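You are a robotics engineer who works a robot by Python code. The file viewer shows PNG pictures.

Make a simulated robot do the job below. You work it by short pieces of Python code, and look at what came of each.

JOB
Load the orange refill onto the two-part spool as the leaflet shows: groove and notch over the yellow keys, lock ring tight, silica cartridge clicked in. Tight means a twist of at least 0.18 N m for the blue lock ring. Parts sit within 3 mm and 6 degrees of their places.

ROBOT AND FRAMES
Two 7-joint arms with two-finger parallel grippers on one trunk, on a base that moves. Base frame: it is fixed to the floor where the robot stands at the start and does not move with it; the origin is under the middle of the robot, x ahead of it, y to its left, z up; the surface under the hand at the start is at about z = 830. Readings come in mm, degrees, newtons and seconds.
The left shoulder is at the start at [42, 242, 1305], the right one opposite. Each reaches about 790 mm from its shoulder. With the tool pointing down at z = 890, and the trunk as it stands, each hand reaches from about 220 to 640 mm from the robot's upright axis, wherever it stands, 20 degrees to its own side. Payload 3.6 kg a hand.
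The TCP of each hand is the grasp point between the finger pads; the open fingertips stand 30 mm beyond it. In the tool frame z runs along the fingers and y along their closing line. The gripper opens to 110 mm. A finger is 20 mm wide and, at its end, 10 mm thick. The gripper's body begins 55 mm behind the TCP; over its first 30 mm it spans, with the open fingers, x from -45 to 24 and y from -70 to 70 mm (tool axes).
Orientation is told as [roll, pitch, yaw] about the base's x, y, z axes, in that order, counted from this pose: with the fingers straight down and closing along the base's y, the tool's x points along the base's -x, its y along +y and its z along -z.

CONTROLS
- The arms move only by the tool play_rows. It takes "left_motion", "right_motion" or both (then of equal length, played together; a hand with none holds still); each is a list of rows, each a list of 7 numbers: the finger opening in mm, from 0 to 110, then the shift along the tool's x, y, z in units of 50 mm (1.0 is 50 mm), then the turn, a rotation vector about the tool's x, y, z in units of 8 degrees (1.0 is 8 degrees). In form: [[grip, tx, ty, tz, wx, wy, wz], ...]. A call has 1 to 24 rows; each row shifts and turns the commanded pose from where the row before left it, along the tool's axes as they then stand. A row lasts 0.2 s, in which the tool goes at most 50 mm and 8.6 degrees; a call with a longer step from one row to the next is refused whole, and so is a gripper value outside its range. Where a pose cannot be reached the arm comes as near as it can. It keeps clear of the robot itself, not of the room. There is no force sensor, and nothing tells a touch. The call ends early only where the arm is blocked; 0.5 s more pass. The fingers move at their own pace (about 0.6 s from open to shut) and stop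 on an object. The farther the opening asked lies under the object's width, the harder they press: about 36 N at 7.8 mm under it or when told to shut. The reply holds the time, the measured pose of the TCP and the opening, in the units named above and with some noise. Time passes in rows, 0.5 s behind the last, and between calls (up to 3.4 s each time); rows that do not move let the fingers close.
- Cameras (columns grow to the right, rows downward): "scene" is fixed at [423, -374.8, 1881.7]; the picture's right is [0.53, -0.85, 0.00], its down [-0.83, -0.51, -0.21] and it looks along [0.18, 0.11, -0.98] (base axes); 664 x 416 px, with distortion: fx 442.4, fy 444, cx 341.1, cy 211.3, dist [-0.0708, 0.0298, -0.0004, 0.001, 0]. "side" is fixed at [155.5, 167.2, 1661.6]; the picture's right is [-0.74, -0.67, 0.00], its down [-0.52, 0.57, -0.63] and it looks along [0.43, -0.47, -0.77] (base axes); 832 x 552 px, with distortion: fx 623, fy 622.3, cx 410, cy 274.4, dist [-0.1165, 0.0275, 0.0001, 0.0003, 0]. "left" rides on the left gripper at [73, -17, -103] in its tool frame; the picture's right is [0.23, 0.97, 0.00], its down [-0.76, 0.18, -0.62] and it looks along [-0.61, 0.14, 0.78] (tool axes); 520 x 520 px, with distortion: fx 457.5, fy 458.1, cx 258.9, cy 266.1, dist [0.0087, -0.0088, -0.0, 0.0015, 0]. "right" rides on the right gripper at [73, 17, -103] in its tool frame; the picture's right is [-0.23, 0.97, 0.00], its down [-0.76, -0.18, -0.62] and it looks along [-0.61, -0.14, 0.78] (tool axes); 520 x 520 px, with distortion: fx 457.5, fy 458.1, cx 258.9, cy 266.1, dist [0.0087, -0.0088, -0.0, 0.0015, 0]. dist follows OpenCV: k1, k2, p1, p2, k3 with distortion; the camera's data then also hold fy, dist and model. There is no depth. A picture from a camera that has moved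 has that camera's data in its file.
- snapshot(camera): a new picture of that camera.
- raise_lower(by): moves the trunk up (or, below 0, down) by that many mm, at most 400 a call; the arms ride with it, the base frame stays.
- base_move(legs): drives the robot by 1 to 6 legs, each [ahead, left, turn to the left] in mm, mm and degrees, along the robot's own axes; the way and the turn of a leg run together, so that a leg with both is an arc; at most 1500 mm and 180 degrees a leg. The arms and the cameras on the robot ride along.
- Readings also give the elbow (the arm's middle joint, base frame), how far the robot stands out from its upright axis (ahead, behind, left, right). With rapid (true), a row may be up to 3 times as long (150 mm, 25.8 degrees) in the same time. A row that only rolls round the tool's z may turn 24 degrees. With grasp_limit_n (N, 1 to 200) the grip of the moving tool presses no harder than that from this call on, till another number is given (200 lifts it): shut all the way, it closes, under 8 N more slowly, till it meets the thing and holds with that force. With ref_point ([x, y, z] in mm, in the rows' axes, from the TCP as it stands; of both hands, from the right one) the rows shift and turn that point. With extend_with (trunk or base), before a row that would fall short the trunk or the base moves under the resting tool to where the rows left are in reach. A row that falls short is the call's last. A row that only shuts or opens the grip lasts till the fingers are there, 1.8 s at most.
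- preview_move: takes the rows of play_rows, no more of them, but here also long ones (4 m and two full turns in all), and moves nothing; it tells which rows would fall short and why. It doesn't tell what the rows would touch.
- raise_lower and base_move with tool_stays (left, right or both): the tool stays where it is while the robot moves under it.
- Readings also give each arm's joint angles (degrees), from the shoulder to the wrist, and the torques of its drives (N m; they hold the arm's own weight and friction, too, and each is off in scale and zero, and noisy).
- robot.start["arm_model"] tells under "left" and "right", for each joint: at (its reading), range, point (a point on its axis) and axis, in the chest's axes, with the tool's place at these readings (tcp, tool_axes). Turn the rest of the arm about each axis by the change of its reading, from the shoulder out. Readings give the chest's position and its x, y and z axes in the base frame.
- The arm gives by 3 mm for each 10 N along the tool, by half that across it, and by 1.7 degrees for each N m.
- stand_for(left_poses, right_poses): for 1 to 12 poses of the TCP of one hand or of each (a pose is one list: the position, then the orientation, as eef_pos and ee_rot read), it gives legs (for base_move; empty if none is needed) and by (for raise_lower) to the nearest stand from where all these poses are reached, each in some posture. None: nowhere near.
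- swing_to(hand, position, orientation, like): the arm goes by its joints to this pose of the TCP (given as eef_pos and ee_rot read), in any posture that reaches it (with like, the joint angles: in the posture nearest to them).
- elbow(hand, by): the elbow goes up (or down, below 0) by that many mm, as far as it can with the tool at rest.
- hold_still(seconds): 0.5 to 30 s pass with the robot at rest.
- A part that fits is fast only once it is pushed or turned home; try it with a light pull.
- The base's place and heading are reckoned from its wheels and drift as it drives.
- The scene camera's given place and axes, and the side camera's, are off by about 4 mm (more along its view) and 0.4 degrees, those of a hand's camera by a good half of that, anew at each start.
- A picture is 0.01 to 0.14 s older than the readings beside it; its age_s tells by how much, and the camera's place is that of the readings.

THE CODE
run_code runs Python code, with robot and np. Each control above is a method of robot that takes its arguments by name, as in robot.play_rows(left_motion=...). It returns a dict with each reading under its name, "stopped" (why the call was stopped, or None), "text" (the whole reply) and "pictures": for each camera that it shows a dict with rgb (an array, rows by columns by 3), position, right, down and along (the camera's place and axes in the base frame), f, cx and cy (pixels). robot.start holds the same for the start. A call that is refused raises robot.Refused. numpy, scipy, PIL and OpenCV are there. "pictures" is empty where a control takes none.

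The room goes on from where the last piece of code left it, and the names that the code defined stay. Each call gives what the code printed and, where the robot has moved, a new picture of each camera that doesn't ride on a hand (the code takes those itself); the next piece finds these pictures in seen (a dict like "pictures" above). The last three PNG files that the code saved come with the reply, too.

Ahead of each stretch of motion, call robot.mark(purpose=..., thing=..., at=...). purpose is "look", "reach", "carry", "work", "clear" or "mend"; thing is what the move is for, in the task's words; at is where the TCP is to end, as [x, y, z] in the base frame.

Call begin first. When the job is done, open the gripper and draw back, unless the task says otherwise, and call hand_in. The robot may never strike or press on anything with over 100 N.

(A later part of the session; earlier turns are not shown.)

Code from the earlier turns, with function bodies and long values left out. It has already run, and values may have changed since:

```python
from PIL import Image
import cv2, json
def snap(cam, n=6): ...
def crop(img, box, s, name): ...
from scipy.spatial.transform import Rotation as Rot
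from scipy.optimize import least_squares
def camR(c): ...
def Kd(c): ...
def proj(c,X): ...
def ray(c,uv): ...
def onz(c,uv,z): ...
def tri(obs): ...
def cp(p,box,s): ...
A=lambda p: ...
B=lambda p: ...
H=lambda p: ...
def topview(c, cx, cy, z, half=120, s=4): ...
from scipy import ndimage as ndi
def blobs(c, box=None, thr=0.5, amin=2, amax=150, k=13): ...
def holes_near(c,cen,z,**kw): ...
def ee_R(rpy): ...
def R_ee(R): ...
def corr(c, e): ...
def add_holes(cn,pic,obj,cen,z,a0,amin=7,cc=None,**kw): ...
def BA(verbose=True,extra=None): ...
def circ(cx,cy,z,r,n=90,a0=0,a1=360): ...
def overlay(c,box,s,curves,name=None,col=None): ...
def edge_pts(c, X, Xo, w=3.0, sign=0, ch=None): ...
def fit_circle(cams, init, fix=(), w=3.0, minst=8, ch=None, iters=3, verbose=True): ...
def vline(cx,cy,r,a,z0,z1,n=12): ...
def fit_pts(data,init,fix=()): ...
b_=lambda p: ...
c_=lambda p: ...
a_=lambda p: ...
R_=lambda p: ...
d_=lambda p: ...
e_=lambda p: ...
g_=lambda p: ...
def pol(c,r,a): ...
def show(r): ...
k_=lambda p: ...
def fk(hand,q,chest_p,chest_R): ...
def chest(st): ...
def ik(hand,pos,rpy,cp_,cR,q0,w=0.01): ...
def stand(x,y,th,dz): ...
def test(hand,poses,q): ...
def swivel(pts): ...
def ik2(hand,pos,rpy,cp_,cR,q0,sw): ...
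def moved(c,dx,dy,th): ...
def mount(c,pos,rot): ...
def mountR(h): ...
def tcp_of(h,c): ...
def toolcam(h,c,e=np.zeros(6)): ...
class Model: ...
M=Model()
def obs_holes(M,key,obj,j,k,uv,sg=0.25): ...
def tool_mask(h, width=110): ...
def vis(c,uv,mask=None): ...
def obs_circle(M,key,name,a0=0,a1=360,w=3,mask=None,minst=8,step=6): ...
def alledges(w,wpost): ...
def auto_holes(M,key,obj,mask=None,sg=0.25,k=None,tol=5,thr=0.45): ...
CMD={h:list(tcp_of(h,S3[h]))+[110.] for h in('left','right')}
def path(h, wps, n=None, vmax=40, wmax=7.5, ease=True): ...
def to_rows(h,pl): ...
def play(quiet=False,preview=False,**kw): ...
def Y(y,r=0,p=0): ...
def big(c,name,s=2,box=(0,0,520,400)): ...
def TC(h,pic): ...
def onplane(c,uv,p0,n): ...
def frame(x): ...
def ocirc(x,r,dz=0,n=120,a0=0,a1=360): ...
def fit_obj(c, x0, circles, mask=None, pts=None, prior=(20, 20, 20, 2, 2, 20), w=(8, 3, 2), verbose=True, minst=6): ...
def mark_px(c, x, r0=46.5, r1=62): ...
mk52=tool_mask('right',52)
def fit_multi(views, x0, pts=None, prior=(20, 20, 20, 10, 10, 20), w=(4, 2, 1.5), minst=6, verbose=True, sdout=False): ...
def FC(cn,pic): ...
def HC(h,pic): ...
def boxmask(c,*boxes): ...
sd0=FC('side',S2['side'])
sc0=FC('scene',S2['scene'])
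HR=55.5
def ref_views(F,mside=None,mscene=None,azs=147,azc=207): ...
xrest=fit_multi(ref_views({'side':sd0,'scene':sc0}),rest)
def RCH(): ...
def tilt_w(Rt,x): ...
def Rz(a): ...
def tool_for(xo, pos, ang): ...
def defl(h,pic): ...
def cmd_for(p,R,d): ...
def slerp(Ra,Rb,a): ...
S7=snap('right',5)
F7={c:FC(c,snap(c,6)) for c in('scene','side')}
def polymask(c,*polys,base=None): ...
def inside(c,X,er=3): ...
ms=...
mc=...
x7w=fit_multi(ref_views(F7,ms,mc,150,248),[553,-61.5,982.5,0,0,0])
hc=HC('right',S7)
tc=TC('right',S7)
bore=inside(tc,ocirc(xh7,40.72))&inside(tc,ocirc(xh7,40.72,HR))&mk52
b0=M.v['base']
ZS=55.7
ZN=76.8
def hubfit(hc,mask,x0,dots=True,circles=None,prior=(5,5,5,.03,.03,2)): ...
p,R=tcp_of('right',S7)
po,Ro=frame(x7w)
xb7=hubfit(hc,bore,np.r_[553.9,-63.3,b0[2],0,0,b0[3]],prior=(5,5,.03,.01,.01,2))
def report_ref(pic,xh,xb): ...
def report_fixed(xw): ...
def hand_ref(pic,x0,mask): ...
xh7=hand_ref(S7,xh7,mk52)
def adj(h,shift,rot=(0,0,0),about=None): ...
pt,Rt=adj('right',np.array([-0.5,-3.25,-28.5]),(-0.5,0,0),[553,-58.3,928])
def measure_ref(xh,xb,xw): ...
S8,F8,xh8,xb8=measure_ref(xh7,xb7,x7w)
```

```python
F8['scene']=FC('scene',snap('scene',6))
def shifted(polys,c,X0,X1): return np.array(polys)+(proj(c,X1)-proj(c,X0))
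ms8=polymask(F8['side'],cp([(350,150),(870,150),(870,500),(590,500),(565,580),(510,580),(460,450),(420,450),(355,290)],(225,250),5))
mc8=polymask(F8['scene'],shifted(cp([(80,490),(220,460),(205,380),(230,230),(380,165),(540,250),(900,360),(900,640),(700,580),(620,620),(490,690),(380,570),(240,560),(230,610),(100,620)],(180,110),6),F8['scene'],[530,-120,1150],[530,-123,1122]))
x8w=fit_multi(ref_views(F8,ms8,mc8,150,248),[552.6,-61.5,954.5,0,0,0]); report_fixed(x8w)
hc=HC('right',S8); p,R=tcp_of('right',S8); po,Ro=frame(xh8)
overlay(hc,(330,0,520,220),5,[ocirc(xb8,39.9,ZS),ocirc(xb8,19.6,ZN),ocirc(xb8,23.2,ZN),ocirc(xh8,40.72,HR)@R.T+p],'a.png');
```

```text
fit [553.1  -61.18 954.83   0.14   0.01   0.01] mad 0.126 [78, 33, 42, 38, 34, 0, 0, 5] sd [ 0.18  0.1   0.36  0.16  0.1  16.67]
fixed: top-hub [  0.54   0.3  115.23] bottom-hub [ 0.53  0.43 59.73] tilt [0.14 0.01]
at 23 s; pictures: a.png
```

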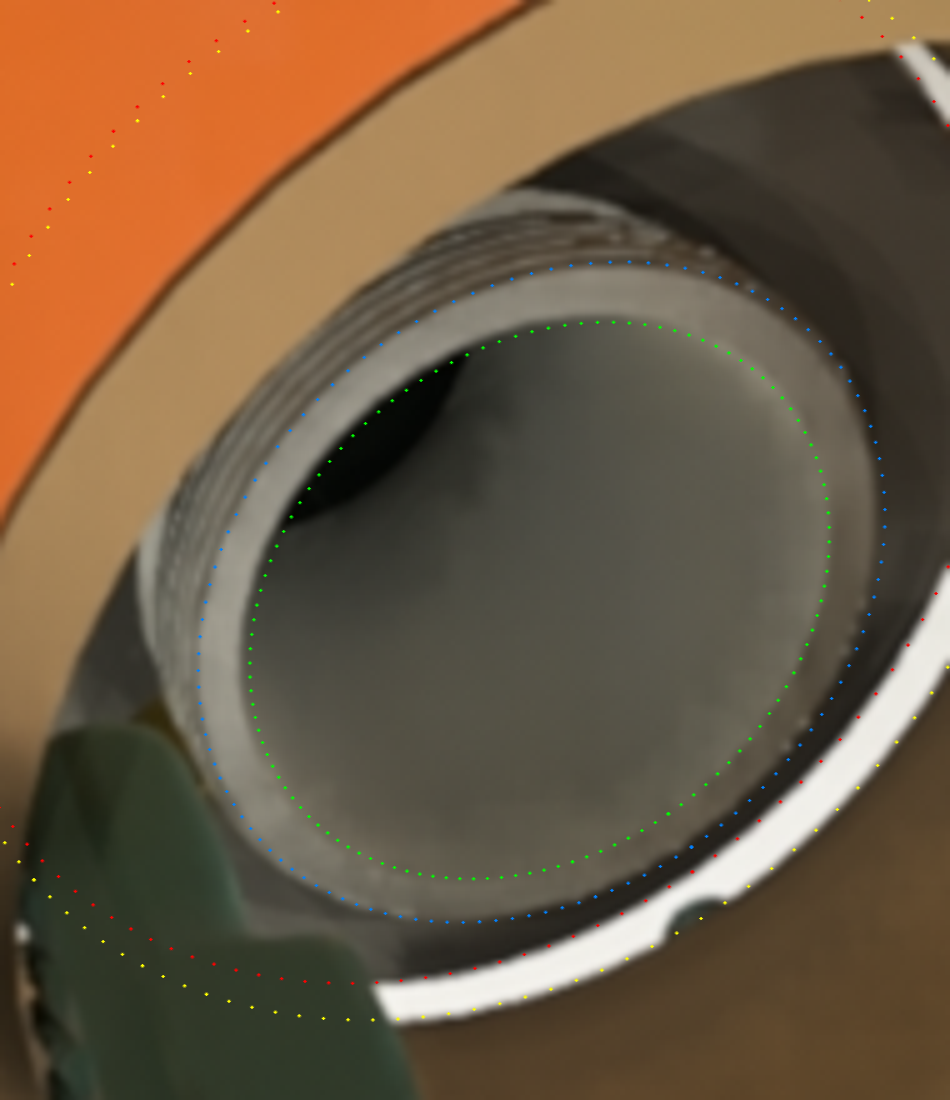

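```python
pt,Rt=adj('right',np.array([-0.6,-0.25,-1.5]))
r=play(right=[(pt,Rt,0),(pt-[0,0,3],Rt,0),(pt-[0,0,6.5],Rt,0),(pt-[0,0,10.5],Rt,0)])
S9,F9,xh9,xb9=measure_ref(xh8,xb8,x8w)
```

```text
right cmd [ 528.3 -124.4  959.6] [  0.67   1.65 -20.67] read [527.9, -125.3, 957.2] [0.7, 1.3, -20.7] w 51.9 
   q [122.4, 22.0, -106.3, 127.4, 126.0, -83.8, 149.7] tau [14.3, 1.84, 8.6, -2.05, -0.44, 0.6, 0.09] elbow [573.2, -406.3, 1233.4]
t 24.2 chest [250.7, -93.7, 1135.4]
fit [  -0.13   65.79   15.36   -1.23   -2.57 -119.64] mad 0.171 [66, 40, 63, 26] sd [ 0.06  0.04  0.12  0.08  0.07 16.67]
dots 0
fit [553.11 -63.68 839.61  -0.     0.14   8.81] mad 0.131 [0, 43, 0] sd [0.06 0.06 0.03 0.01 0.01 1.67]
hand cam: top-hub [  0.28   0.32 103.7 ] bottom-hub [ 1.98  1.52 48.24] groove-key -0.46 tilt [ 1.24 -1.75]
at 24 s; pictures: scene, side, a.png, b.png
```

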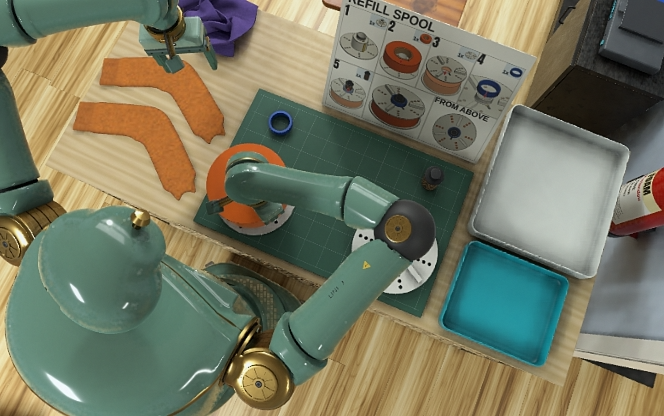

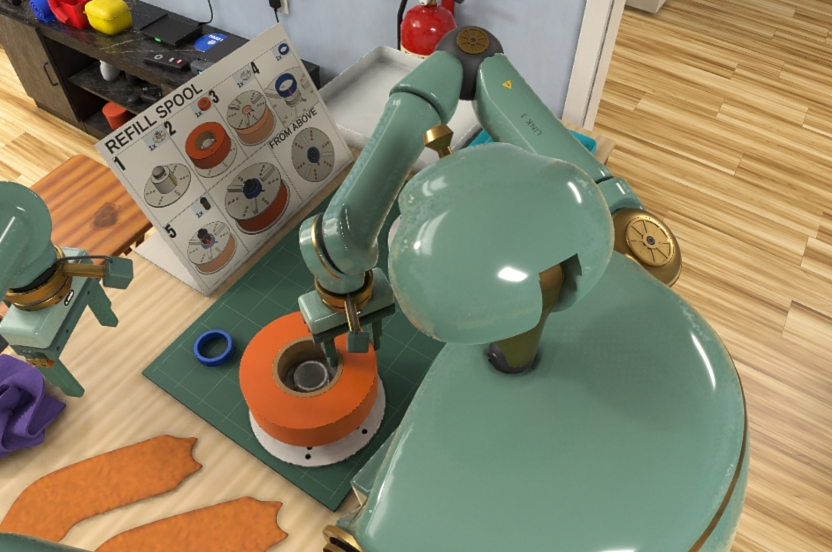

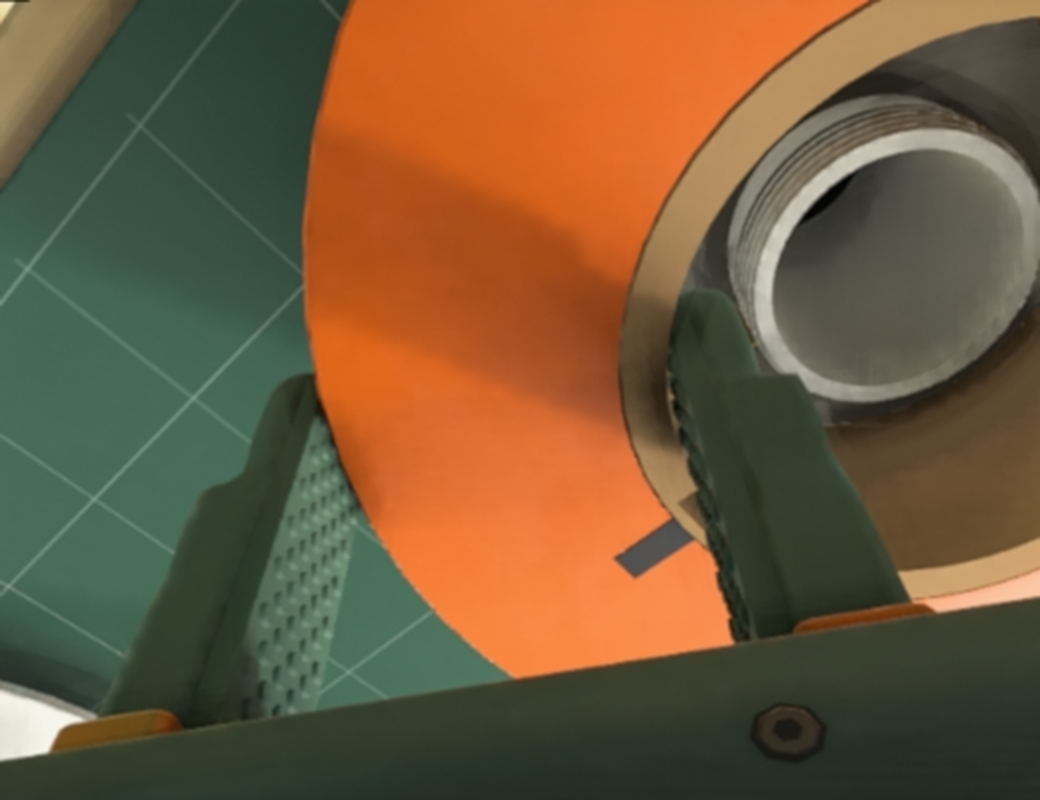

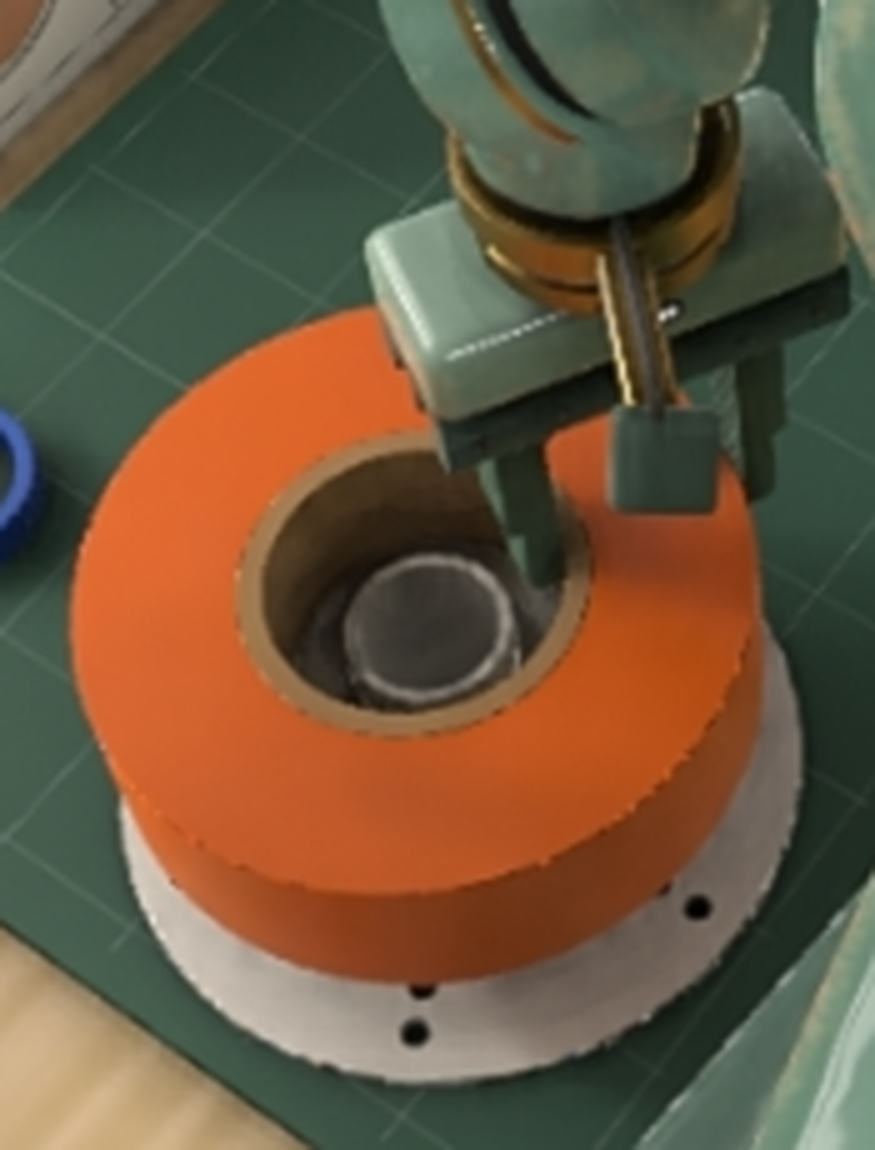

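```python
pt,Rt=adj('right',np.array([0,0,-32.0]))
r=play(right=path('right',[(pt,Rt,0)],vmax=7))
S10=snap('right',4); big(S10,'a.png'); F10=FC('side',snap('side',5)); crop(F10['rgb'],(225,270,400,480),5,'b.png')
print(tcp_of('right',S10)[0]); x=fit_multi([(TC('right',S10),RCH(),mk52)],xh8)
```

```text
right cmd [ 528.3 -124.4  927.6] [  0.67   1.65 -20.67] read [528.7, -125.4, 928.2] [1.0, 1.3, -20.8] w 51.9 
   q [118.5, 21.3, -109.0, 127.6, 119.3, -81.6, 150.8] tau [13.13, 1.12, 8.02, -1.61, -0.43, 0.34, 0.02] elbow [580.6, -399.5, 1210.2]
t 25.6 chest [249.1, -94.3, 1136.0]
[ 528.976 -125.338  928.091]
fit [  -0.4    65.86   16.85    0.04   -1.89 -119.64] mad 0.115 [67, 40, 62] sd [ 0.06  0.04  0.16  0.12  0.1  16.67]
at 26 s; pictures: scene, side, a.png, b.png
```

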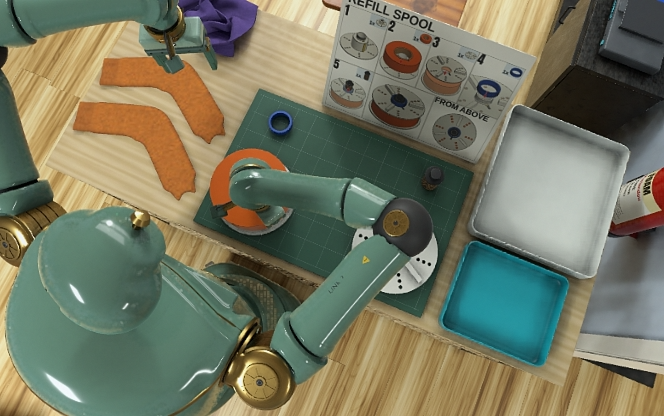

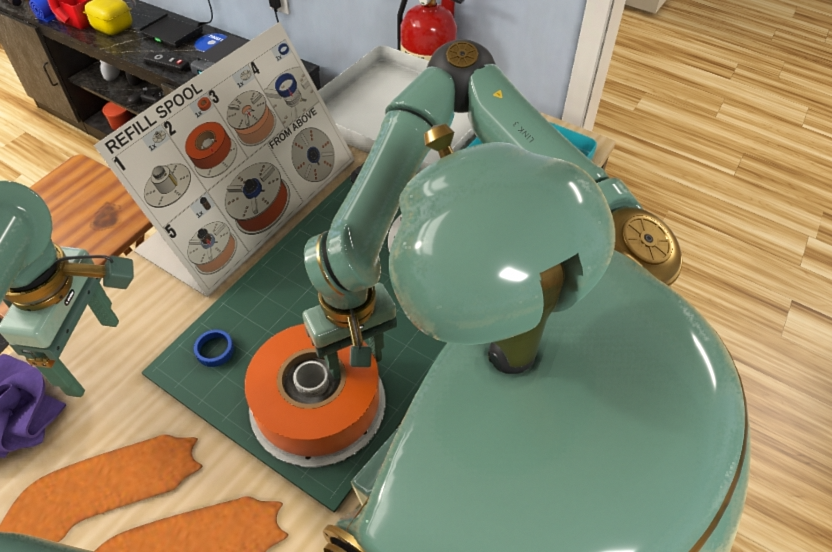

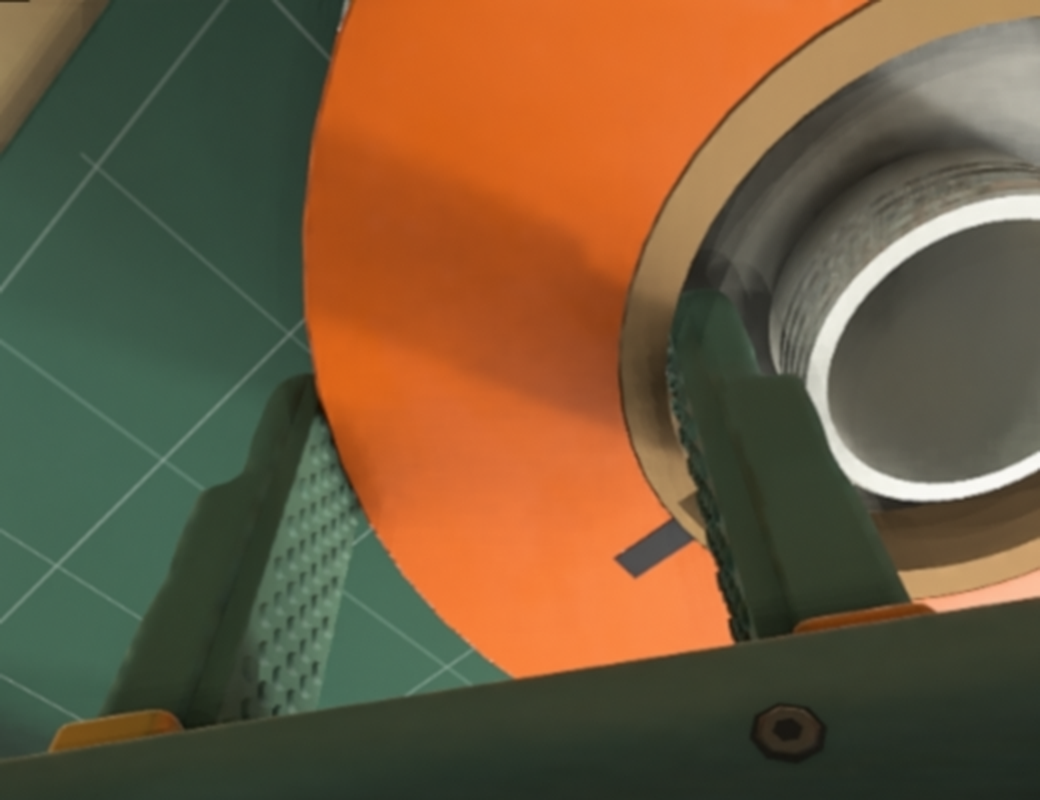

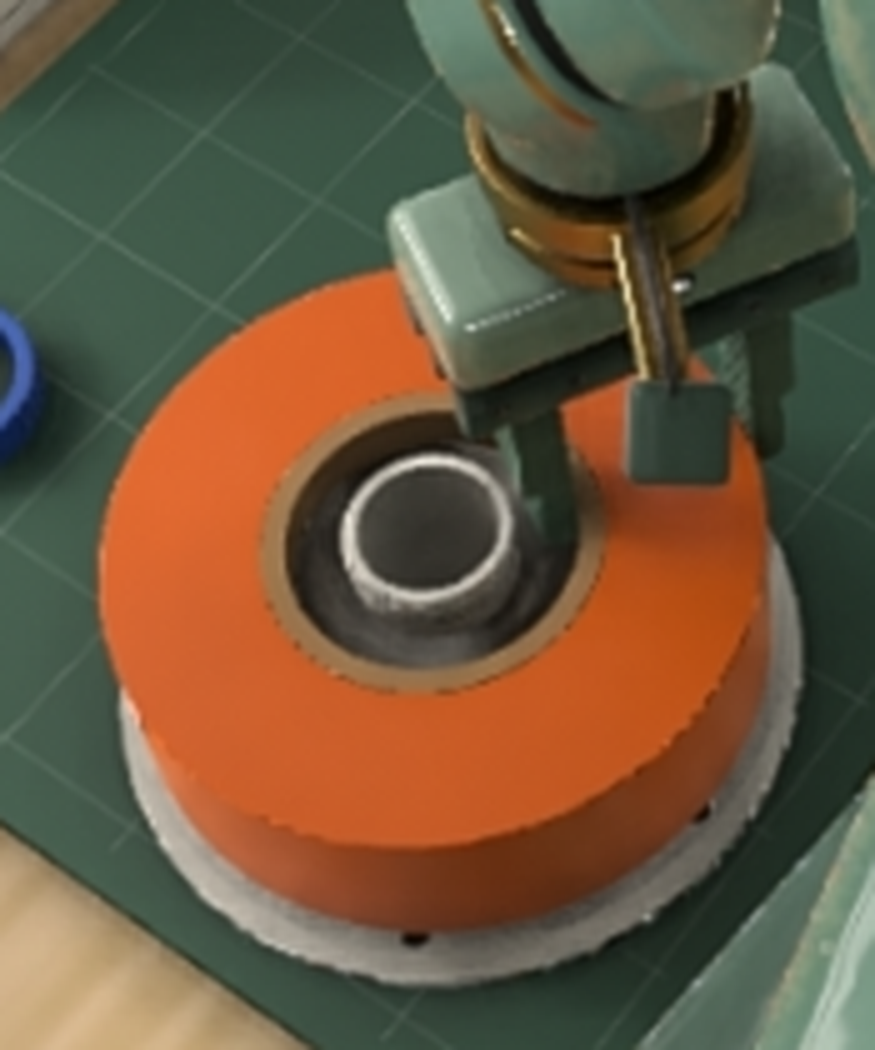

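```python
pt,Rt=adj('right',np.array([0,0,-1.5]))
r=play(right=[(pt,Rt,47)]*4,grasp_limit_n=3)
S11=snap('right',4); big(S11,'a.png'); F11=FC('side',snap('side',5)); crop(F11['rgb'],(225,270,400,480),5,'b.png')
x=fit_multi([(TC('right',S11),RCH(),mk52)],xh8,w=(12,6,3,2))
```

```text
right cmd [ 528.3 -124.4  926.1] [  0.67   1.65 -20.67] read [528.6, -125.5, 928.6] [0.2, 1.1, -20.7] w 46.8 
   q [119.0, 20.4, -109.3, 127.0, 120.3, -82.1, 150.9] tau [9.88, -1.3, 5.06, -0.72, -0.56, 0.95, 0.05] elbow [581.6, -392.8, 1213.7]
t 26.9 chest [248.7, -94.8, 1136.0]
fit [  -1.75   66.65   33.16    0.11   -1.16 -119.64] mad 0.155 [82, 34, 59] sd [ 0.08  0.04  0.15  0.08  0.1  16.67]
at 27 s; pictures: scene, side, a.png, b.png
```

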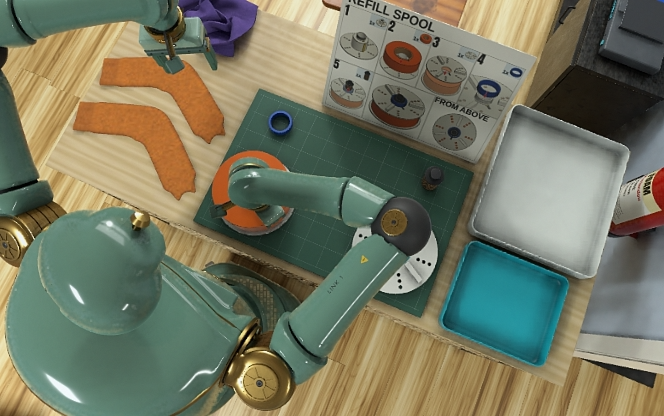

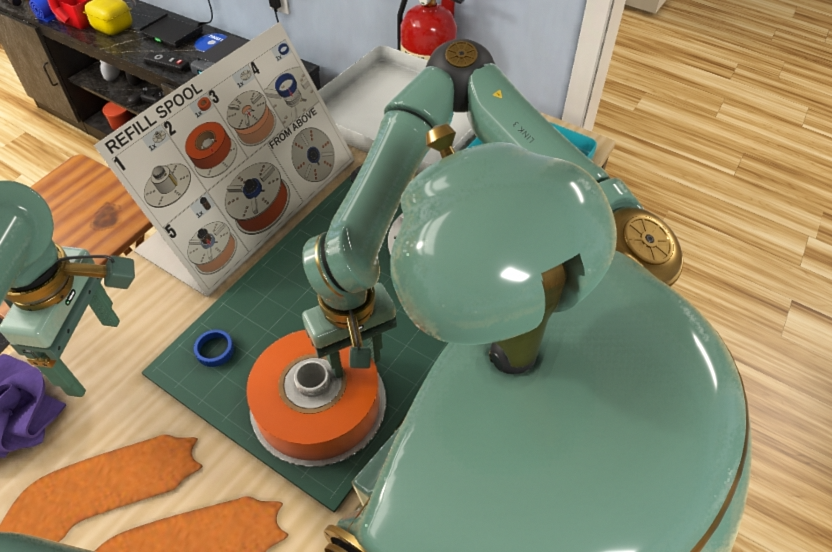

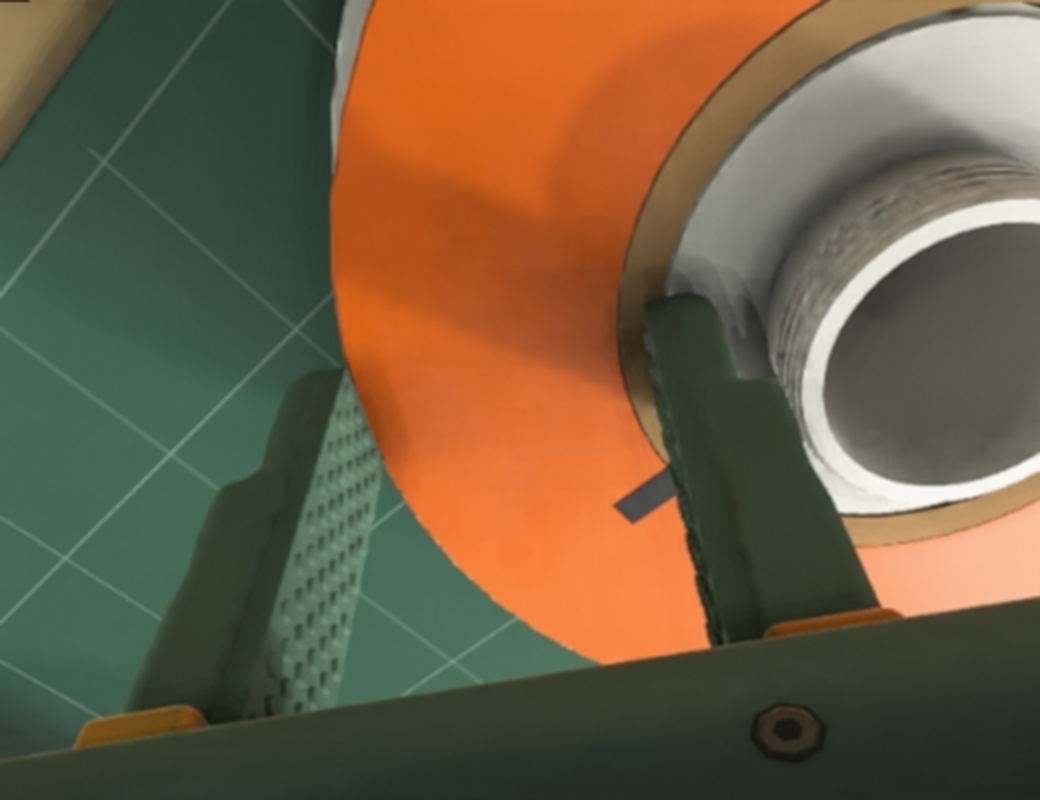

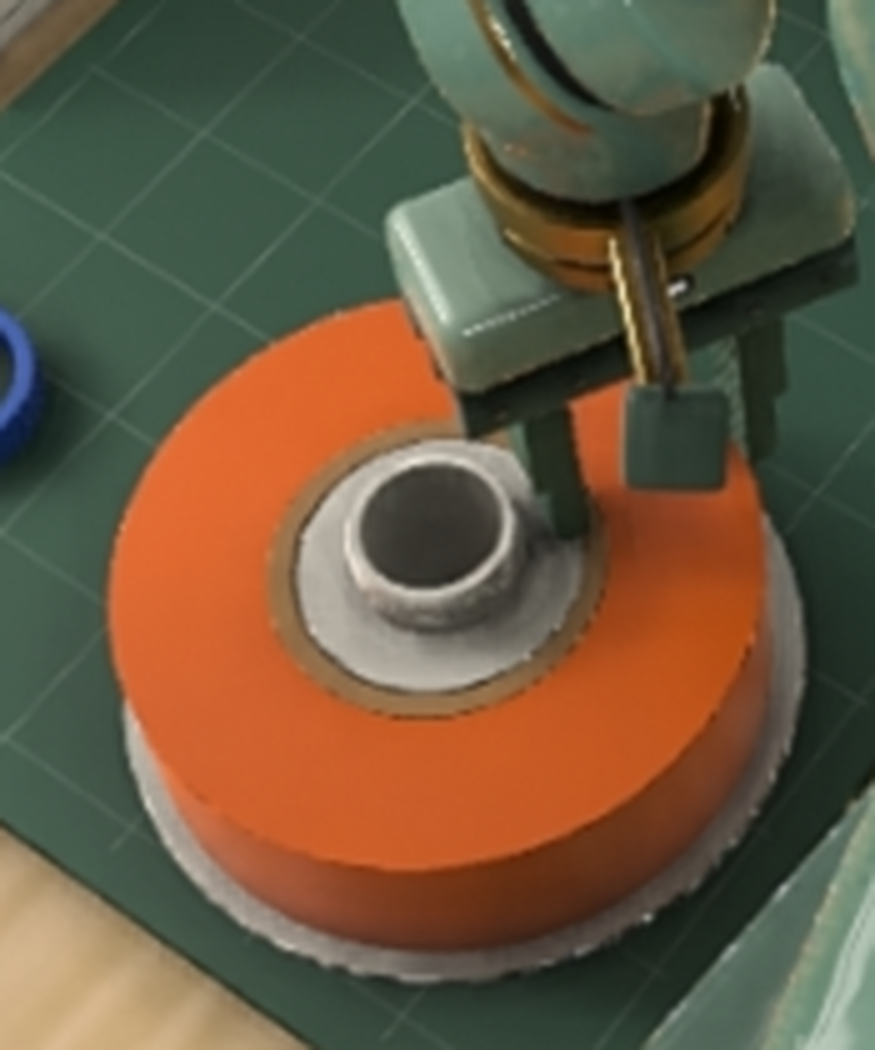

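```python
up=M.v['up'].copy(); riba=up[3]+90
gp=np.array([*pol(up,53,riba),up[2]+31.5]); print(gp,riba)
p0,R0,_=CMD['right']
w1=(p0+[2,-10,32],Y(-15),47); w2=(np.array([560,-270,965.]),Y(60),36); w3=(gp+[0,0,38],Y(riba),36)
pr=path('right',[w1,w2,w3],vmax=40,wmax=7.7); print(len(pr)); play(preview=True,right=pr)
robot.mark(purpose='clear',thing='orange refill',at=w1[0].tolist())
robot.mark(purpose='reach',thing='upper spool flange',at=gp.tolist())
r=play(right=pr,grasp_limit_n=200)
S12=snap('right',5); big(S12,'a.png'); F12={c:FC(c,snap(c,10)) for c in('scene','side')}
crop(F12['side']['rgb'],(235,320,400,480),6,'b.png'); crop(F12['scene']['rgb'],(200,140,305,245),9,'c.png')
```

```text
[ 576.534 -376.175  893.206] 128.95944890697987
20
every row is in reach
right cmd [ 576.5 -376.2  931.2] [  0.     0.   128.96] read [578.7, -374.4, 931.4] [-0.1, 0.3, 129.0] w 35.6 
   q [95.3, 74.6, -85.1, 133.0, 123.3, -109.9, -31.1] tau [8.28, 0.7, 6.19, 0.44, 0.24, 0.06, 0.04] elbow [419.6, -618.6, 1118.5]
t 31.4 chest [250.5, -93.1, 1134.4]
at 31 s; pictures: scene, side, a.png, b.png, c.png
```

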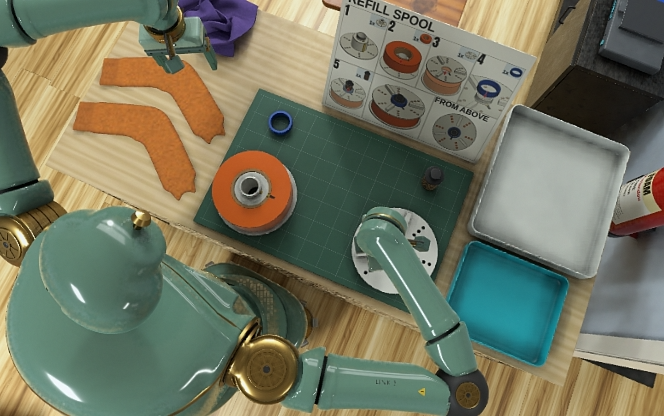

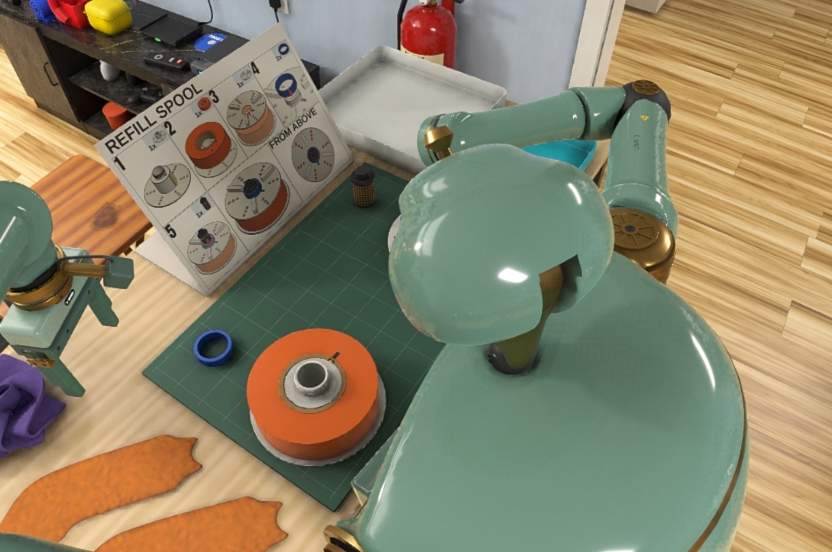

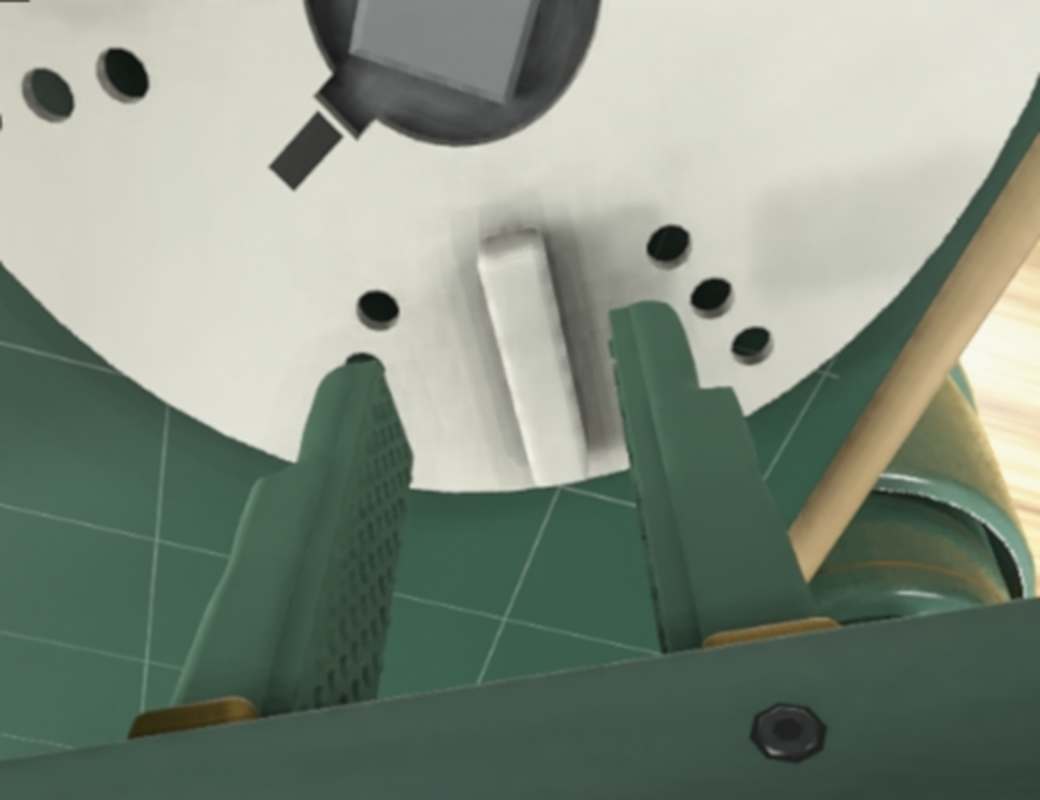

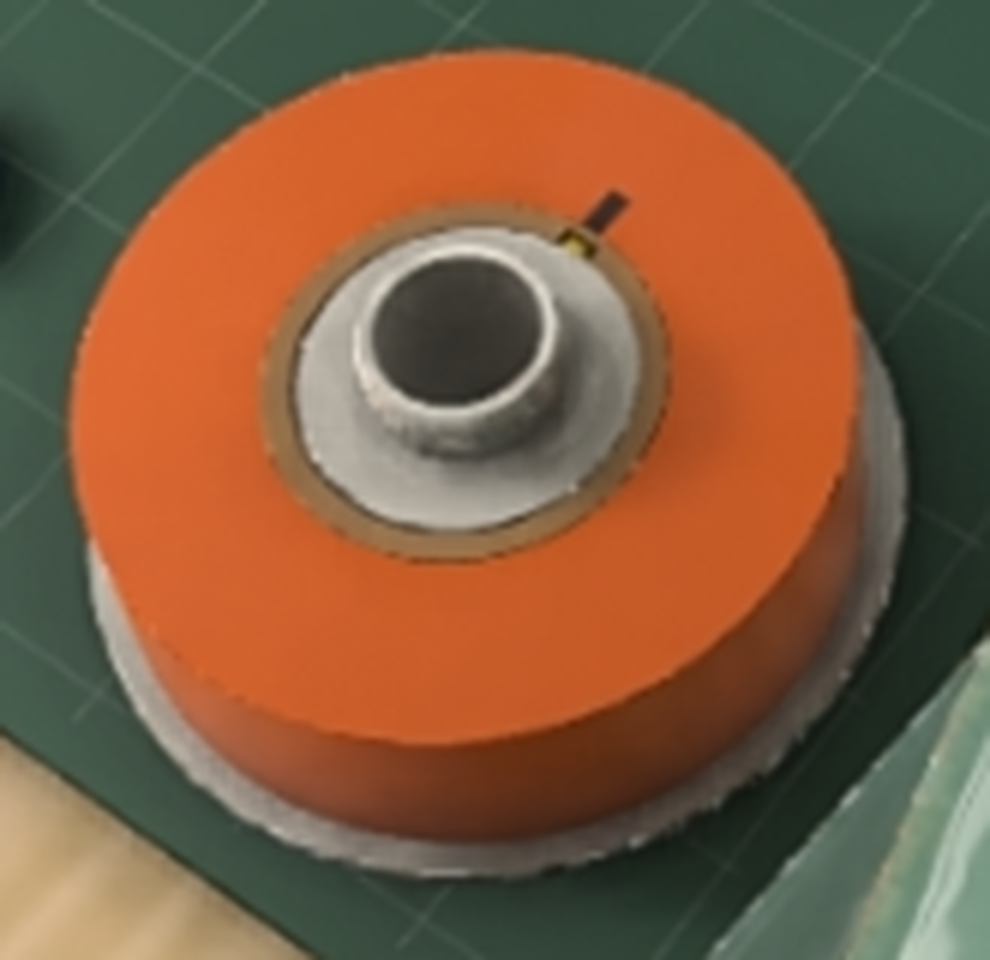

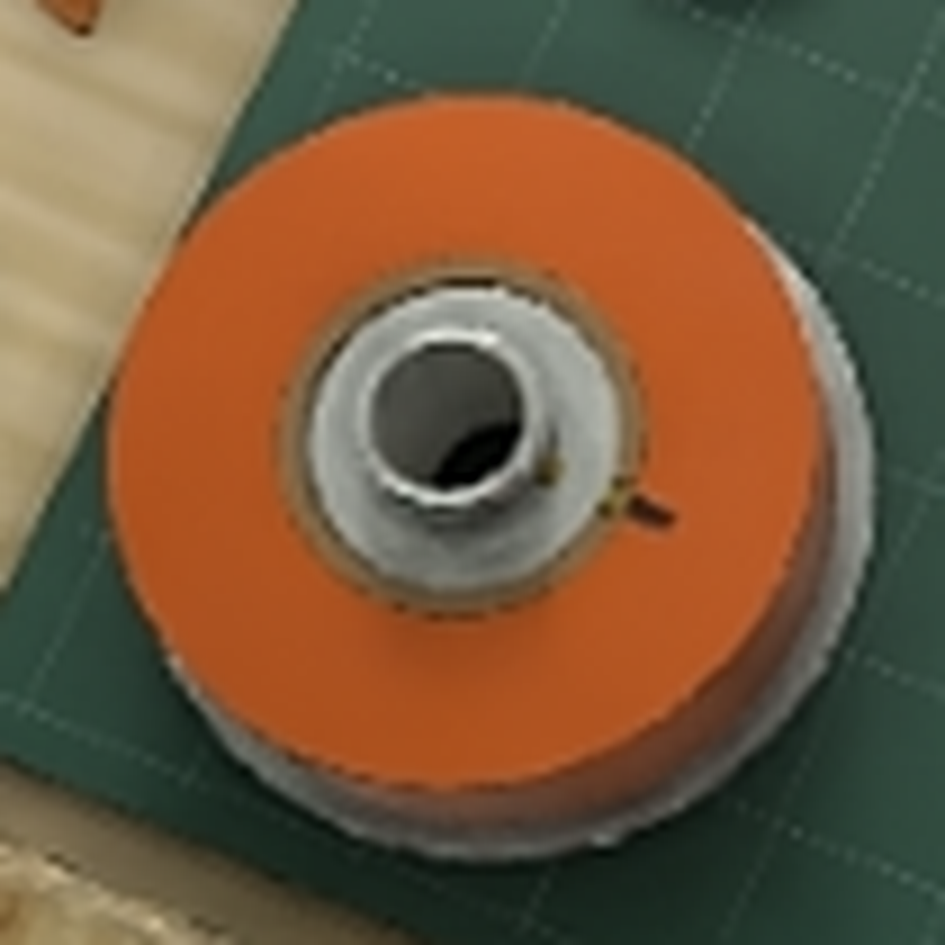

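```python
def ocirc2(x,r,dz,n,a0,a1,o=(0,0)):
    p,R=frame(x); return circ(o[0],o[1],dz,r,n,a0,a1)@R.T+p
def fit_multi(views,x0,pts=None,prior=(20,20,20,10,10,20),w=(4,2,1.5),minst=6,verbose=True,draw=None):
    x=np.array(x0,float); x0=x.copy()
    for ww in w:
        data=[]
        for c,circles,mask in views:
            sc_=c['f']/np.linalg.norm(x[:3]-c['position'])
            for ci in circles:
                r,dz,ch,a0,a1=ci[:5]; o=np.array(ci[5] if len(ci)>5 else (0,0),float)
                n=max(8,int((a1-a0)*np.pi/180*r*sc_/4)); X=ocirc2(x,r,dz,n,a0,a1,o); uv,stg=edge_pts(c,X,ocirc2(x,r+2,dz,n,a0,a1,o),ww*(2 if sc_>1.5 else 1),ch=ch)
                k=(stg>minst)&vis(c,uv,mask)&vis(c,proj(c,X),mask); data.append((c,r,dz,uv[k],sc_,o,ray(c,uv[k]) if k.sum() else None))
        def f(y):
            p,R=frame(y); out=[(y-x0)/np.array(prior)*0.3]
            for c,r,dz,uv,sc_,o,v in data:
                if len(uv):
                    t=((p+R[:,2]*dz-c['position'])@R[:,2])/(v@R[:,2]); Q=(c['position']+v*t[:,None]-p)@R
                    out.append((np.hypot(Q[:,0]-o[0],Q[:,1]-o[1])-r)*min(sc_,1.5))
            for c,Xo,uv in (pts or []): out.append((proj(c,np.array(Xo)@R.T+p)-uv).ravel()*2)
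            return np.concatenate(out)
        s=least_squares(f,x,loss='cauchy',f_scale=0.25); x=s.x
    if verbose: print('fit',x.round(2),'mad',np.median(np.abs(s.fun[6:])).round(3),[len(d[3]) for d in data if len(d[3])],'sd',(0.25*np.sqrt(np.diag(np.linalg.pinv(s.jac.T@s.jac)))).round(2))
    if draw:
        c,circles,mask=views[0]; overlay(c,draw[1],draw[2],[ocirc2(x,ci[0],ci[1],max(10,int(ci[0]*1.5)),ci[3],ci[4],ci[5] if len(ci)>5 else(0,0)) for ci in circles],draw[0])
    return x
HARD=(20,20,.02,.005,.005,20)
neckc=[(19.6,ZN,(1,1,1),0,360)]
n0=fit_multi([(sd0,neckc,None),(sc0,neckc,None)],np.r_[b0[:3],0,0,0],prior=HARD,w=(2,1.5))
n1=fit_multi([(F12['side'],neckc,None),(F12['scene'],neckc,None)],np.r_[b0[:3],0,0,0],prior=HARD,w=(2,1.5))
rv=[(F12[c],[(91.9,0,(-1,0,0),0,360),(47.75,0,(1,-1,-.3),0,360)],None) for c in F12]
xs=fit_multi(rv,np.r_[n1[:2],895,0,0,-81])
for c in F12:
    x=xs.copy()
    for i in range(3): x[5]+=mark_px(F12[c],x)
    print(c,'groove',x[5])
x=xrest.copy(); x[5]=-11.3
for i in range(3): x[5]+=mark_px(sd0,x)
print('check side at rest',x[5])
# upper flange, object frame: x along the gripped rib, z down; notch at +60
def upc(near=0):
    cs=[(100,0,(-1,-1,-1),0,360),(23.95,0,(1,1,1),75,405)]
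    for k in range(6):
        for r_ in(58,72,86): cs.append((3.5,0,(1,1,1),near-85,near+85,pol([0,0],r_,30+60*k)))
    return cs
mk36=tool_mask('right',36); tc=TC('right',S12)
xu=fit_multi([(tc,upc(180),mk36)],[53,0,69.5,0,0,180],w=(6,4,2,1),draw=('a.png',(0,0,520,300),2.6))
p,R=tcp_of('right',S12); print(p+R@xu[:3],tilt_w(R,xu))
```

```text
fit [552.55 -61.45 839.6   -0.    -0.     0.  ] mad 0.092 [20, 12] sd [ 0.13  0.14  0.02  0.    0.   16.67]
fit [552.37 -62.27 839.6   -0.    -0.    -0.  ] mad 0.092 [20, 12] sd [ 0.13  0.14  0.02  0.    0.   16.67]
fit [552.99 -61.44 895.8   -0.04   0.43 -81.  ] mad 0.108 [59, 31, 99, 52] sd [ 0.1   0.07  0.2   0.12  0.09 16.67]
scene groove -81.737992113265
side groove -81.46799038484747
check side at rest -11.232354068647181
fit [ 50.87   2.85  69.83  -0.07   0.04 181.2 ] mad 0.096 [113, 39, 7, 8, 8, 6, 3, 2] sd [0.05 0.06 0.11 0.06 0.07 0.09]
[ 608.707 -416.716  861.623] [-0.159 -0.218]
at 31 s; pictures: a.png
```

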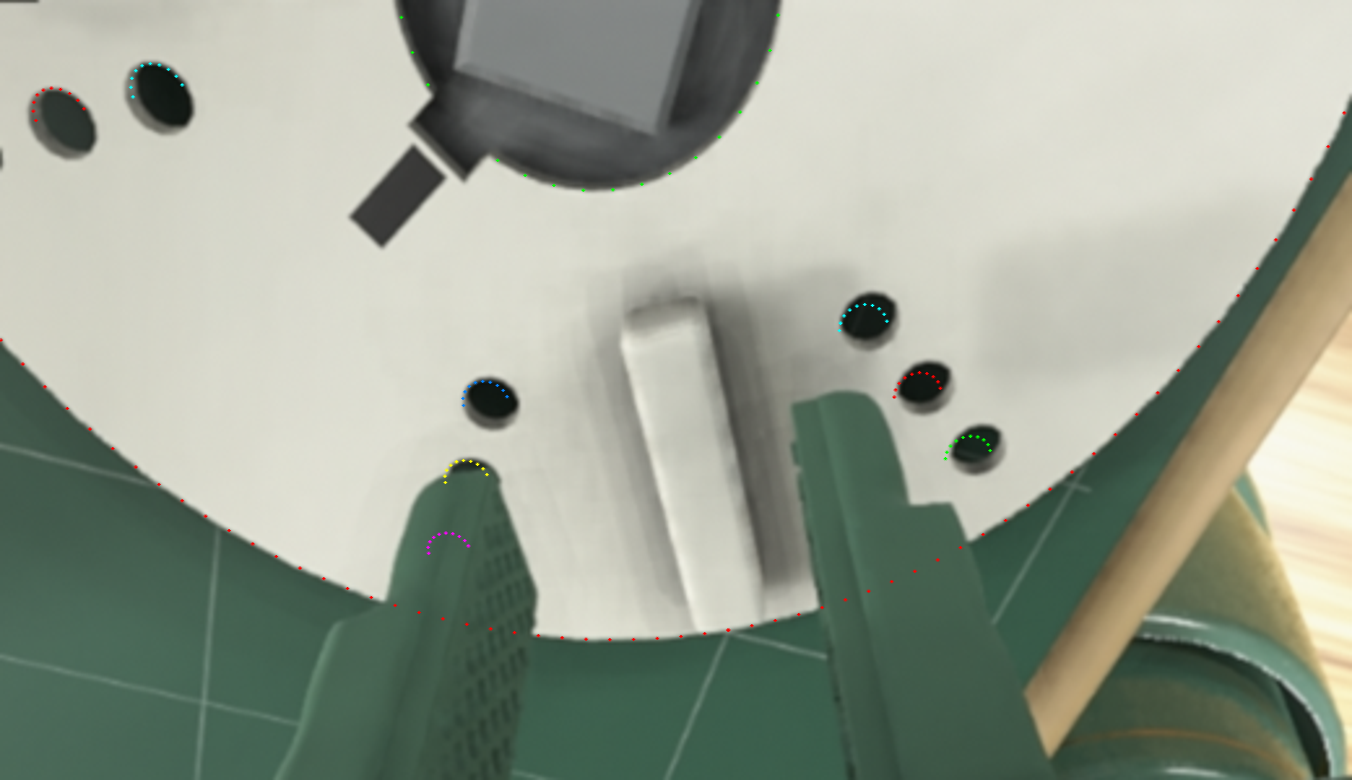

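```python
def upc(near=180):
    cs=[(100,0,(-1,-1,-1),0,360),(23.95,0,(1,1,1),75,405)]
    for k in range(6):
        for r_ in(58,72,86): cs.append((4,0,(1,1,1),near-95,near+95,pol([0,0],r_,30+60*k)))
    return cs
def objview(c,x,cx,cy,half,s,dz=0):
    n=int(2*half*s); u,v=np.meshgrid(np.arange(n),np.arange(n)); p,R=frame(x)
    X=np.stack([cx-half+(u+.5)/s,cy-half+(v+.5)/s,np.full(u.shape,dz,float)],-1).reshape(-1,3)@R.T+p
    q=proj(c,X).reshape(n,n,2).astype(np.float32); return cv2.remap(c['rgb'],q[...,0],q[...,1],cv2.INTER_CUBIC)
def umark(c,x,a=60):
    y=x.copy(); y[5]+=a; p,R=frame(y); rr,tt=np.meshgrid(np.arange(33,40,.2),np.arange(-6,6,.05),indexing='ij')
    uv=proj(c,np.stack([rr,tt,0*rr],-1).reshape(-1,3)@R.T+p)
    g=ndi.map_coordinates(c['rgb'].astype(float).mean(2),[uv[:,1],uv[:,0]],order=1).reshape(rr.shape)
    w=np.clip((np.percentile(g,80)-g)/(np.percentile(g,80)-g.min())-.25,0,.5)
    return np.degrees(np.arctan2((w*tt).sum()/w.sum(),(w*rr).sum()/w.sum()))
xu[5]=180
xu=fit_multi([(tc,upc(180),mk36)],xu,w=(2,1.5,1),draw=('a.png',(0,0,520,300),2.6)); print('mark off',umark(tc,xu))
y=xu.copy(); y[5]+=60
Image.fromarray(objview(tc,y,30,0,15,30)).save('b.png')
```

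```text
fit [ 50.93   2.81  69.76  -0.1    0.05 180.01] mad 0.136 [113, 39, 8, 8, 8, 8, 6, 6] sd [0.05 0.07 0.1  0.07 0.07 0.1 ]
mark off 0.62292478981334
at 31 s; pictures: a.png, b.png
```

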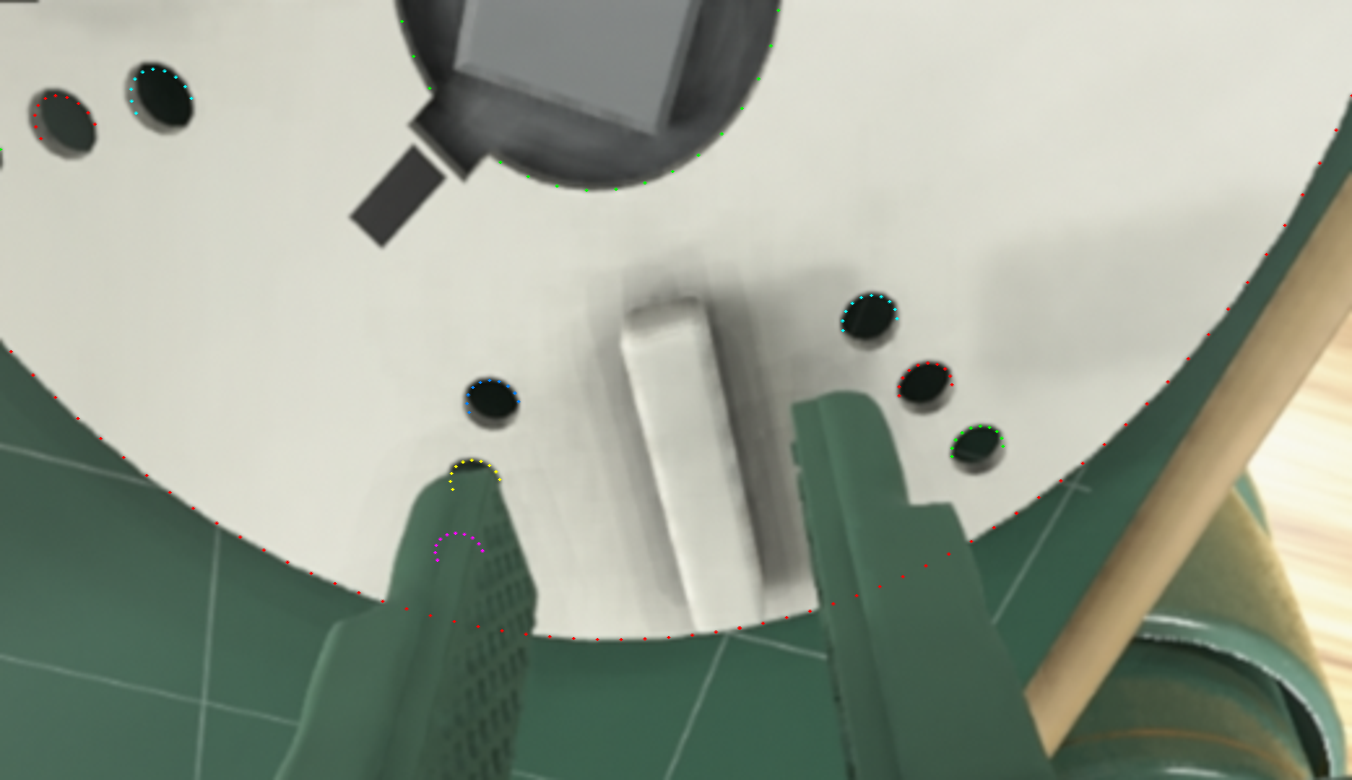

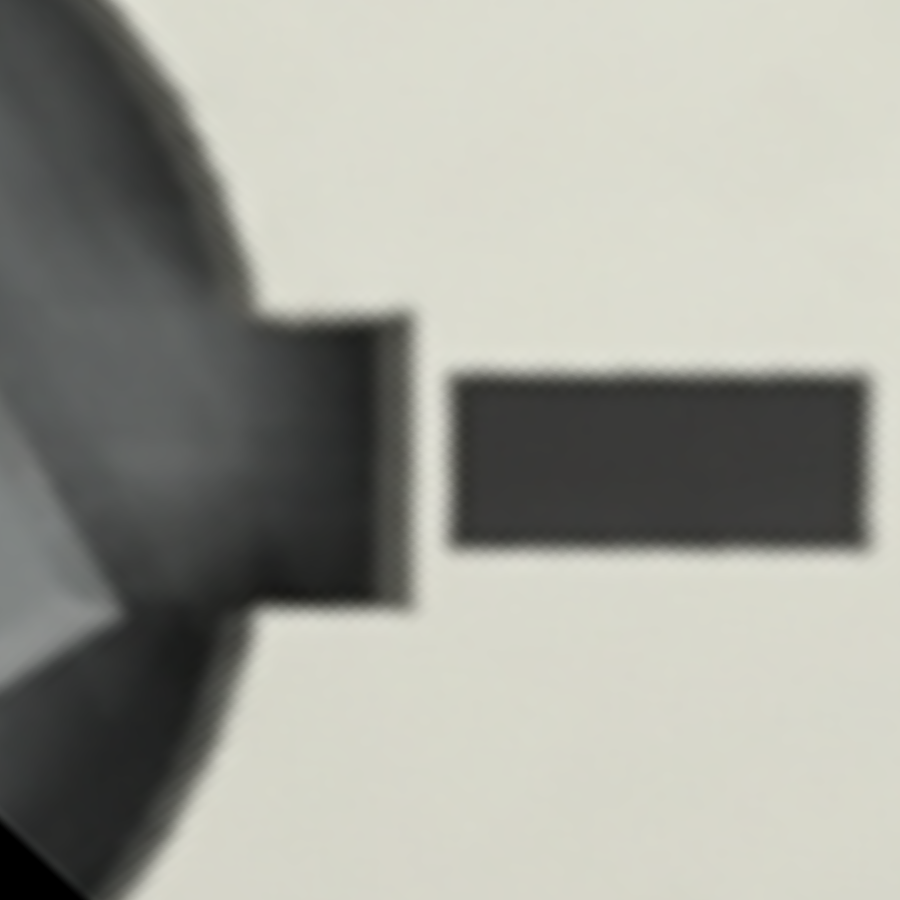

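```python
xu[5]=180.45; po,Ro=frame(xu); p,R,_=CMD['right']
tgt=po+Ro@np.array([53,0,-31.6]); pg=p+R@tgt; Rg=R@Rz(0.45); print(tgt,pg)
pr=path('right',[(pg+[0,0,14],Rg,26),(pg,Rg,22)],vmax=14)
r=play(right=pr)
S13=snap('right',4); tc=TC('right',S13)
xu2=fit_multi([(tc,upc(180),tool_mask('right',22))],[53,0,31.6,0,0,180],w=(4,2,1),draw=('a.png',(0,0,520,380),2.4)); print('mark off',umark(tc,xu2))
```

```text
[-2.096  2.343 38.206] [ 573.393 -376.019  893.   ]
right cmd [ 573.4 -376.   893. ] [  0.     0.   128.51] read [574.0, -377.4, 894.1] [0.0, 0.1, 128.6] w 21.5 
   q [89.1, 74.9, -86.6, 133.0, 114.2, -103.8, -33.5] tau [5.95, 2.28, 5.38, 1.4, -0.01, 0.16, 0.02] elbow [413.4, -619.7, 1110.0]
t 32.4 chest [250.2, -93.0, 1134.5]
fit [ 53.07  -1.4   32.49   0.02   0.53 179.4 ] mad 0.122 [86, 57, 7, 3, 7, 8, 10] sd [0.06 0.07 0.15 0.05 0.09 0.08]
mark off 0.9185032603754054
at 32 s; pictures: scene, side, a.png
```

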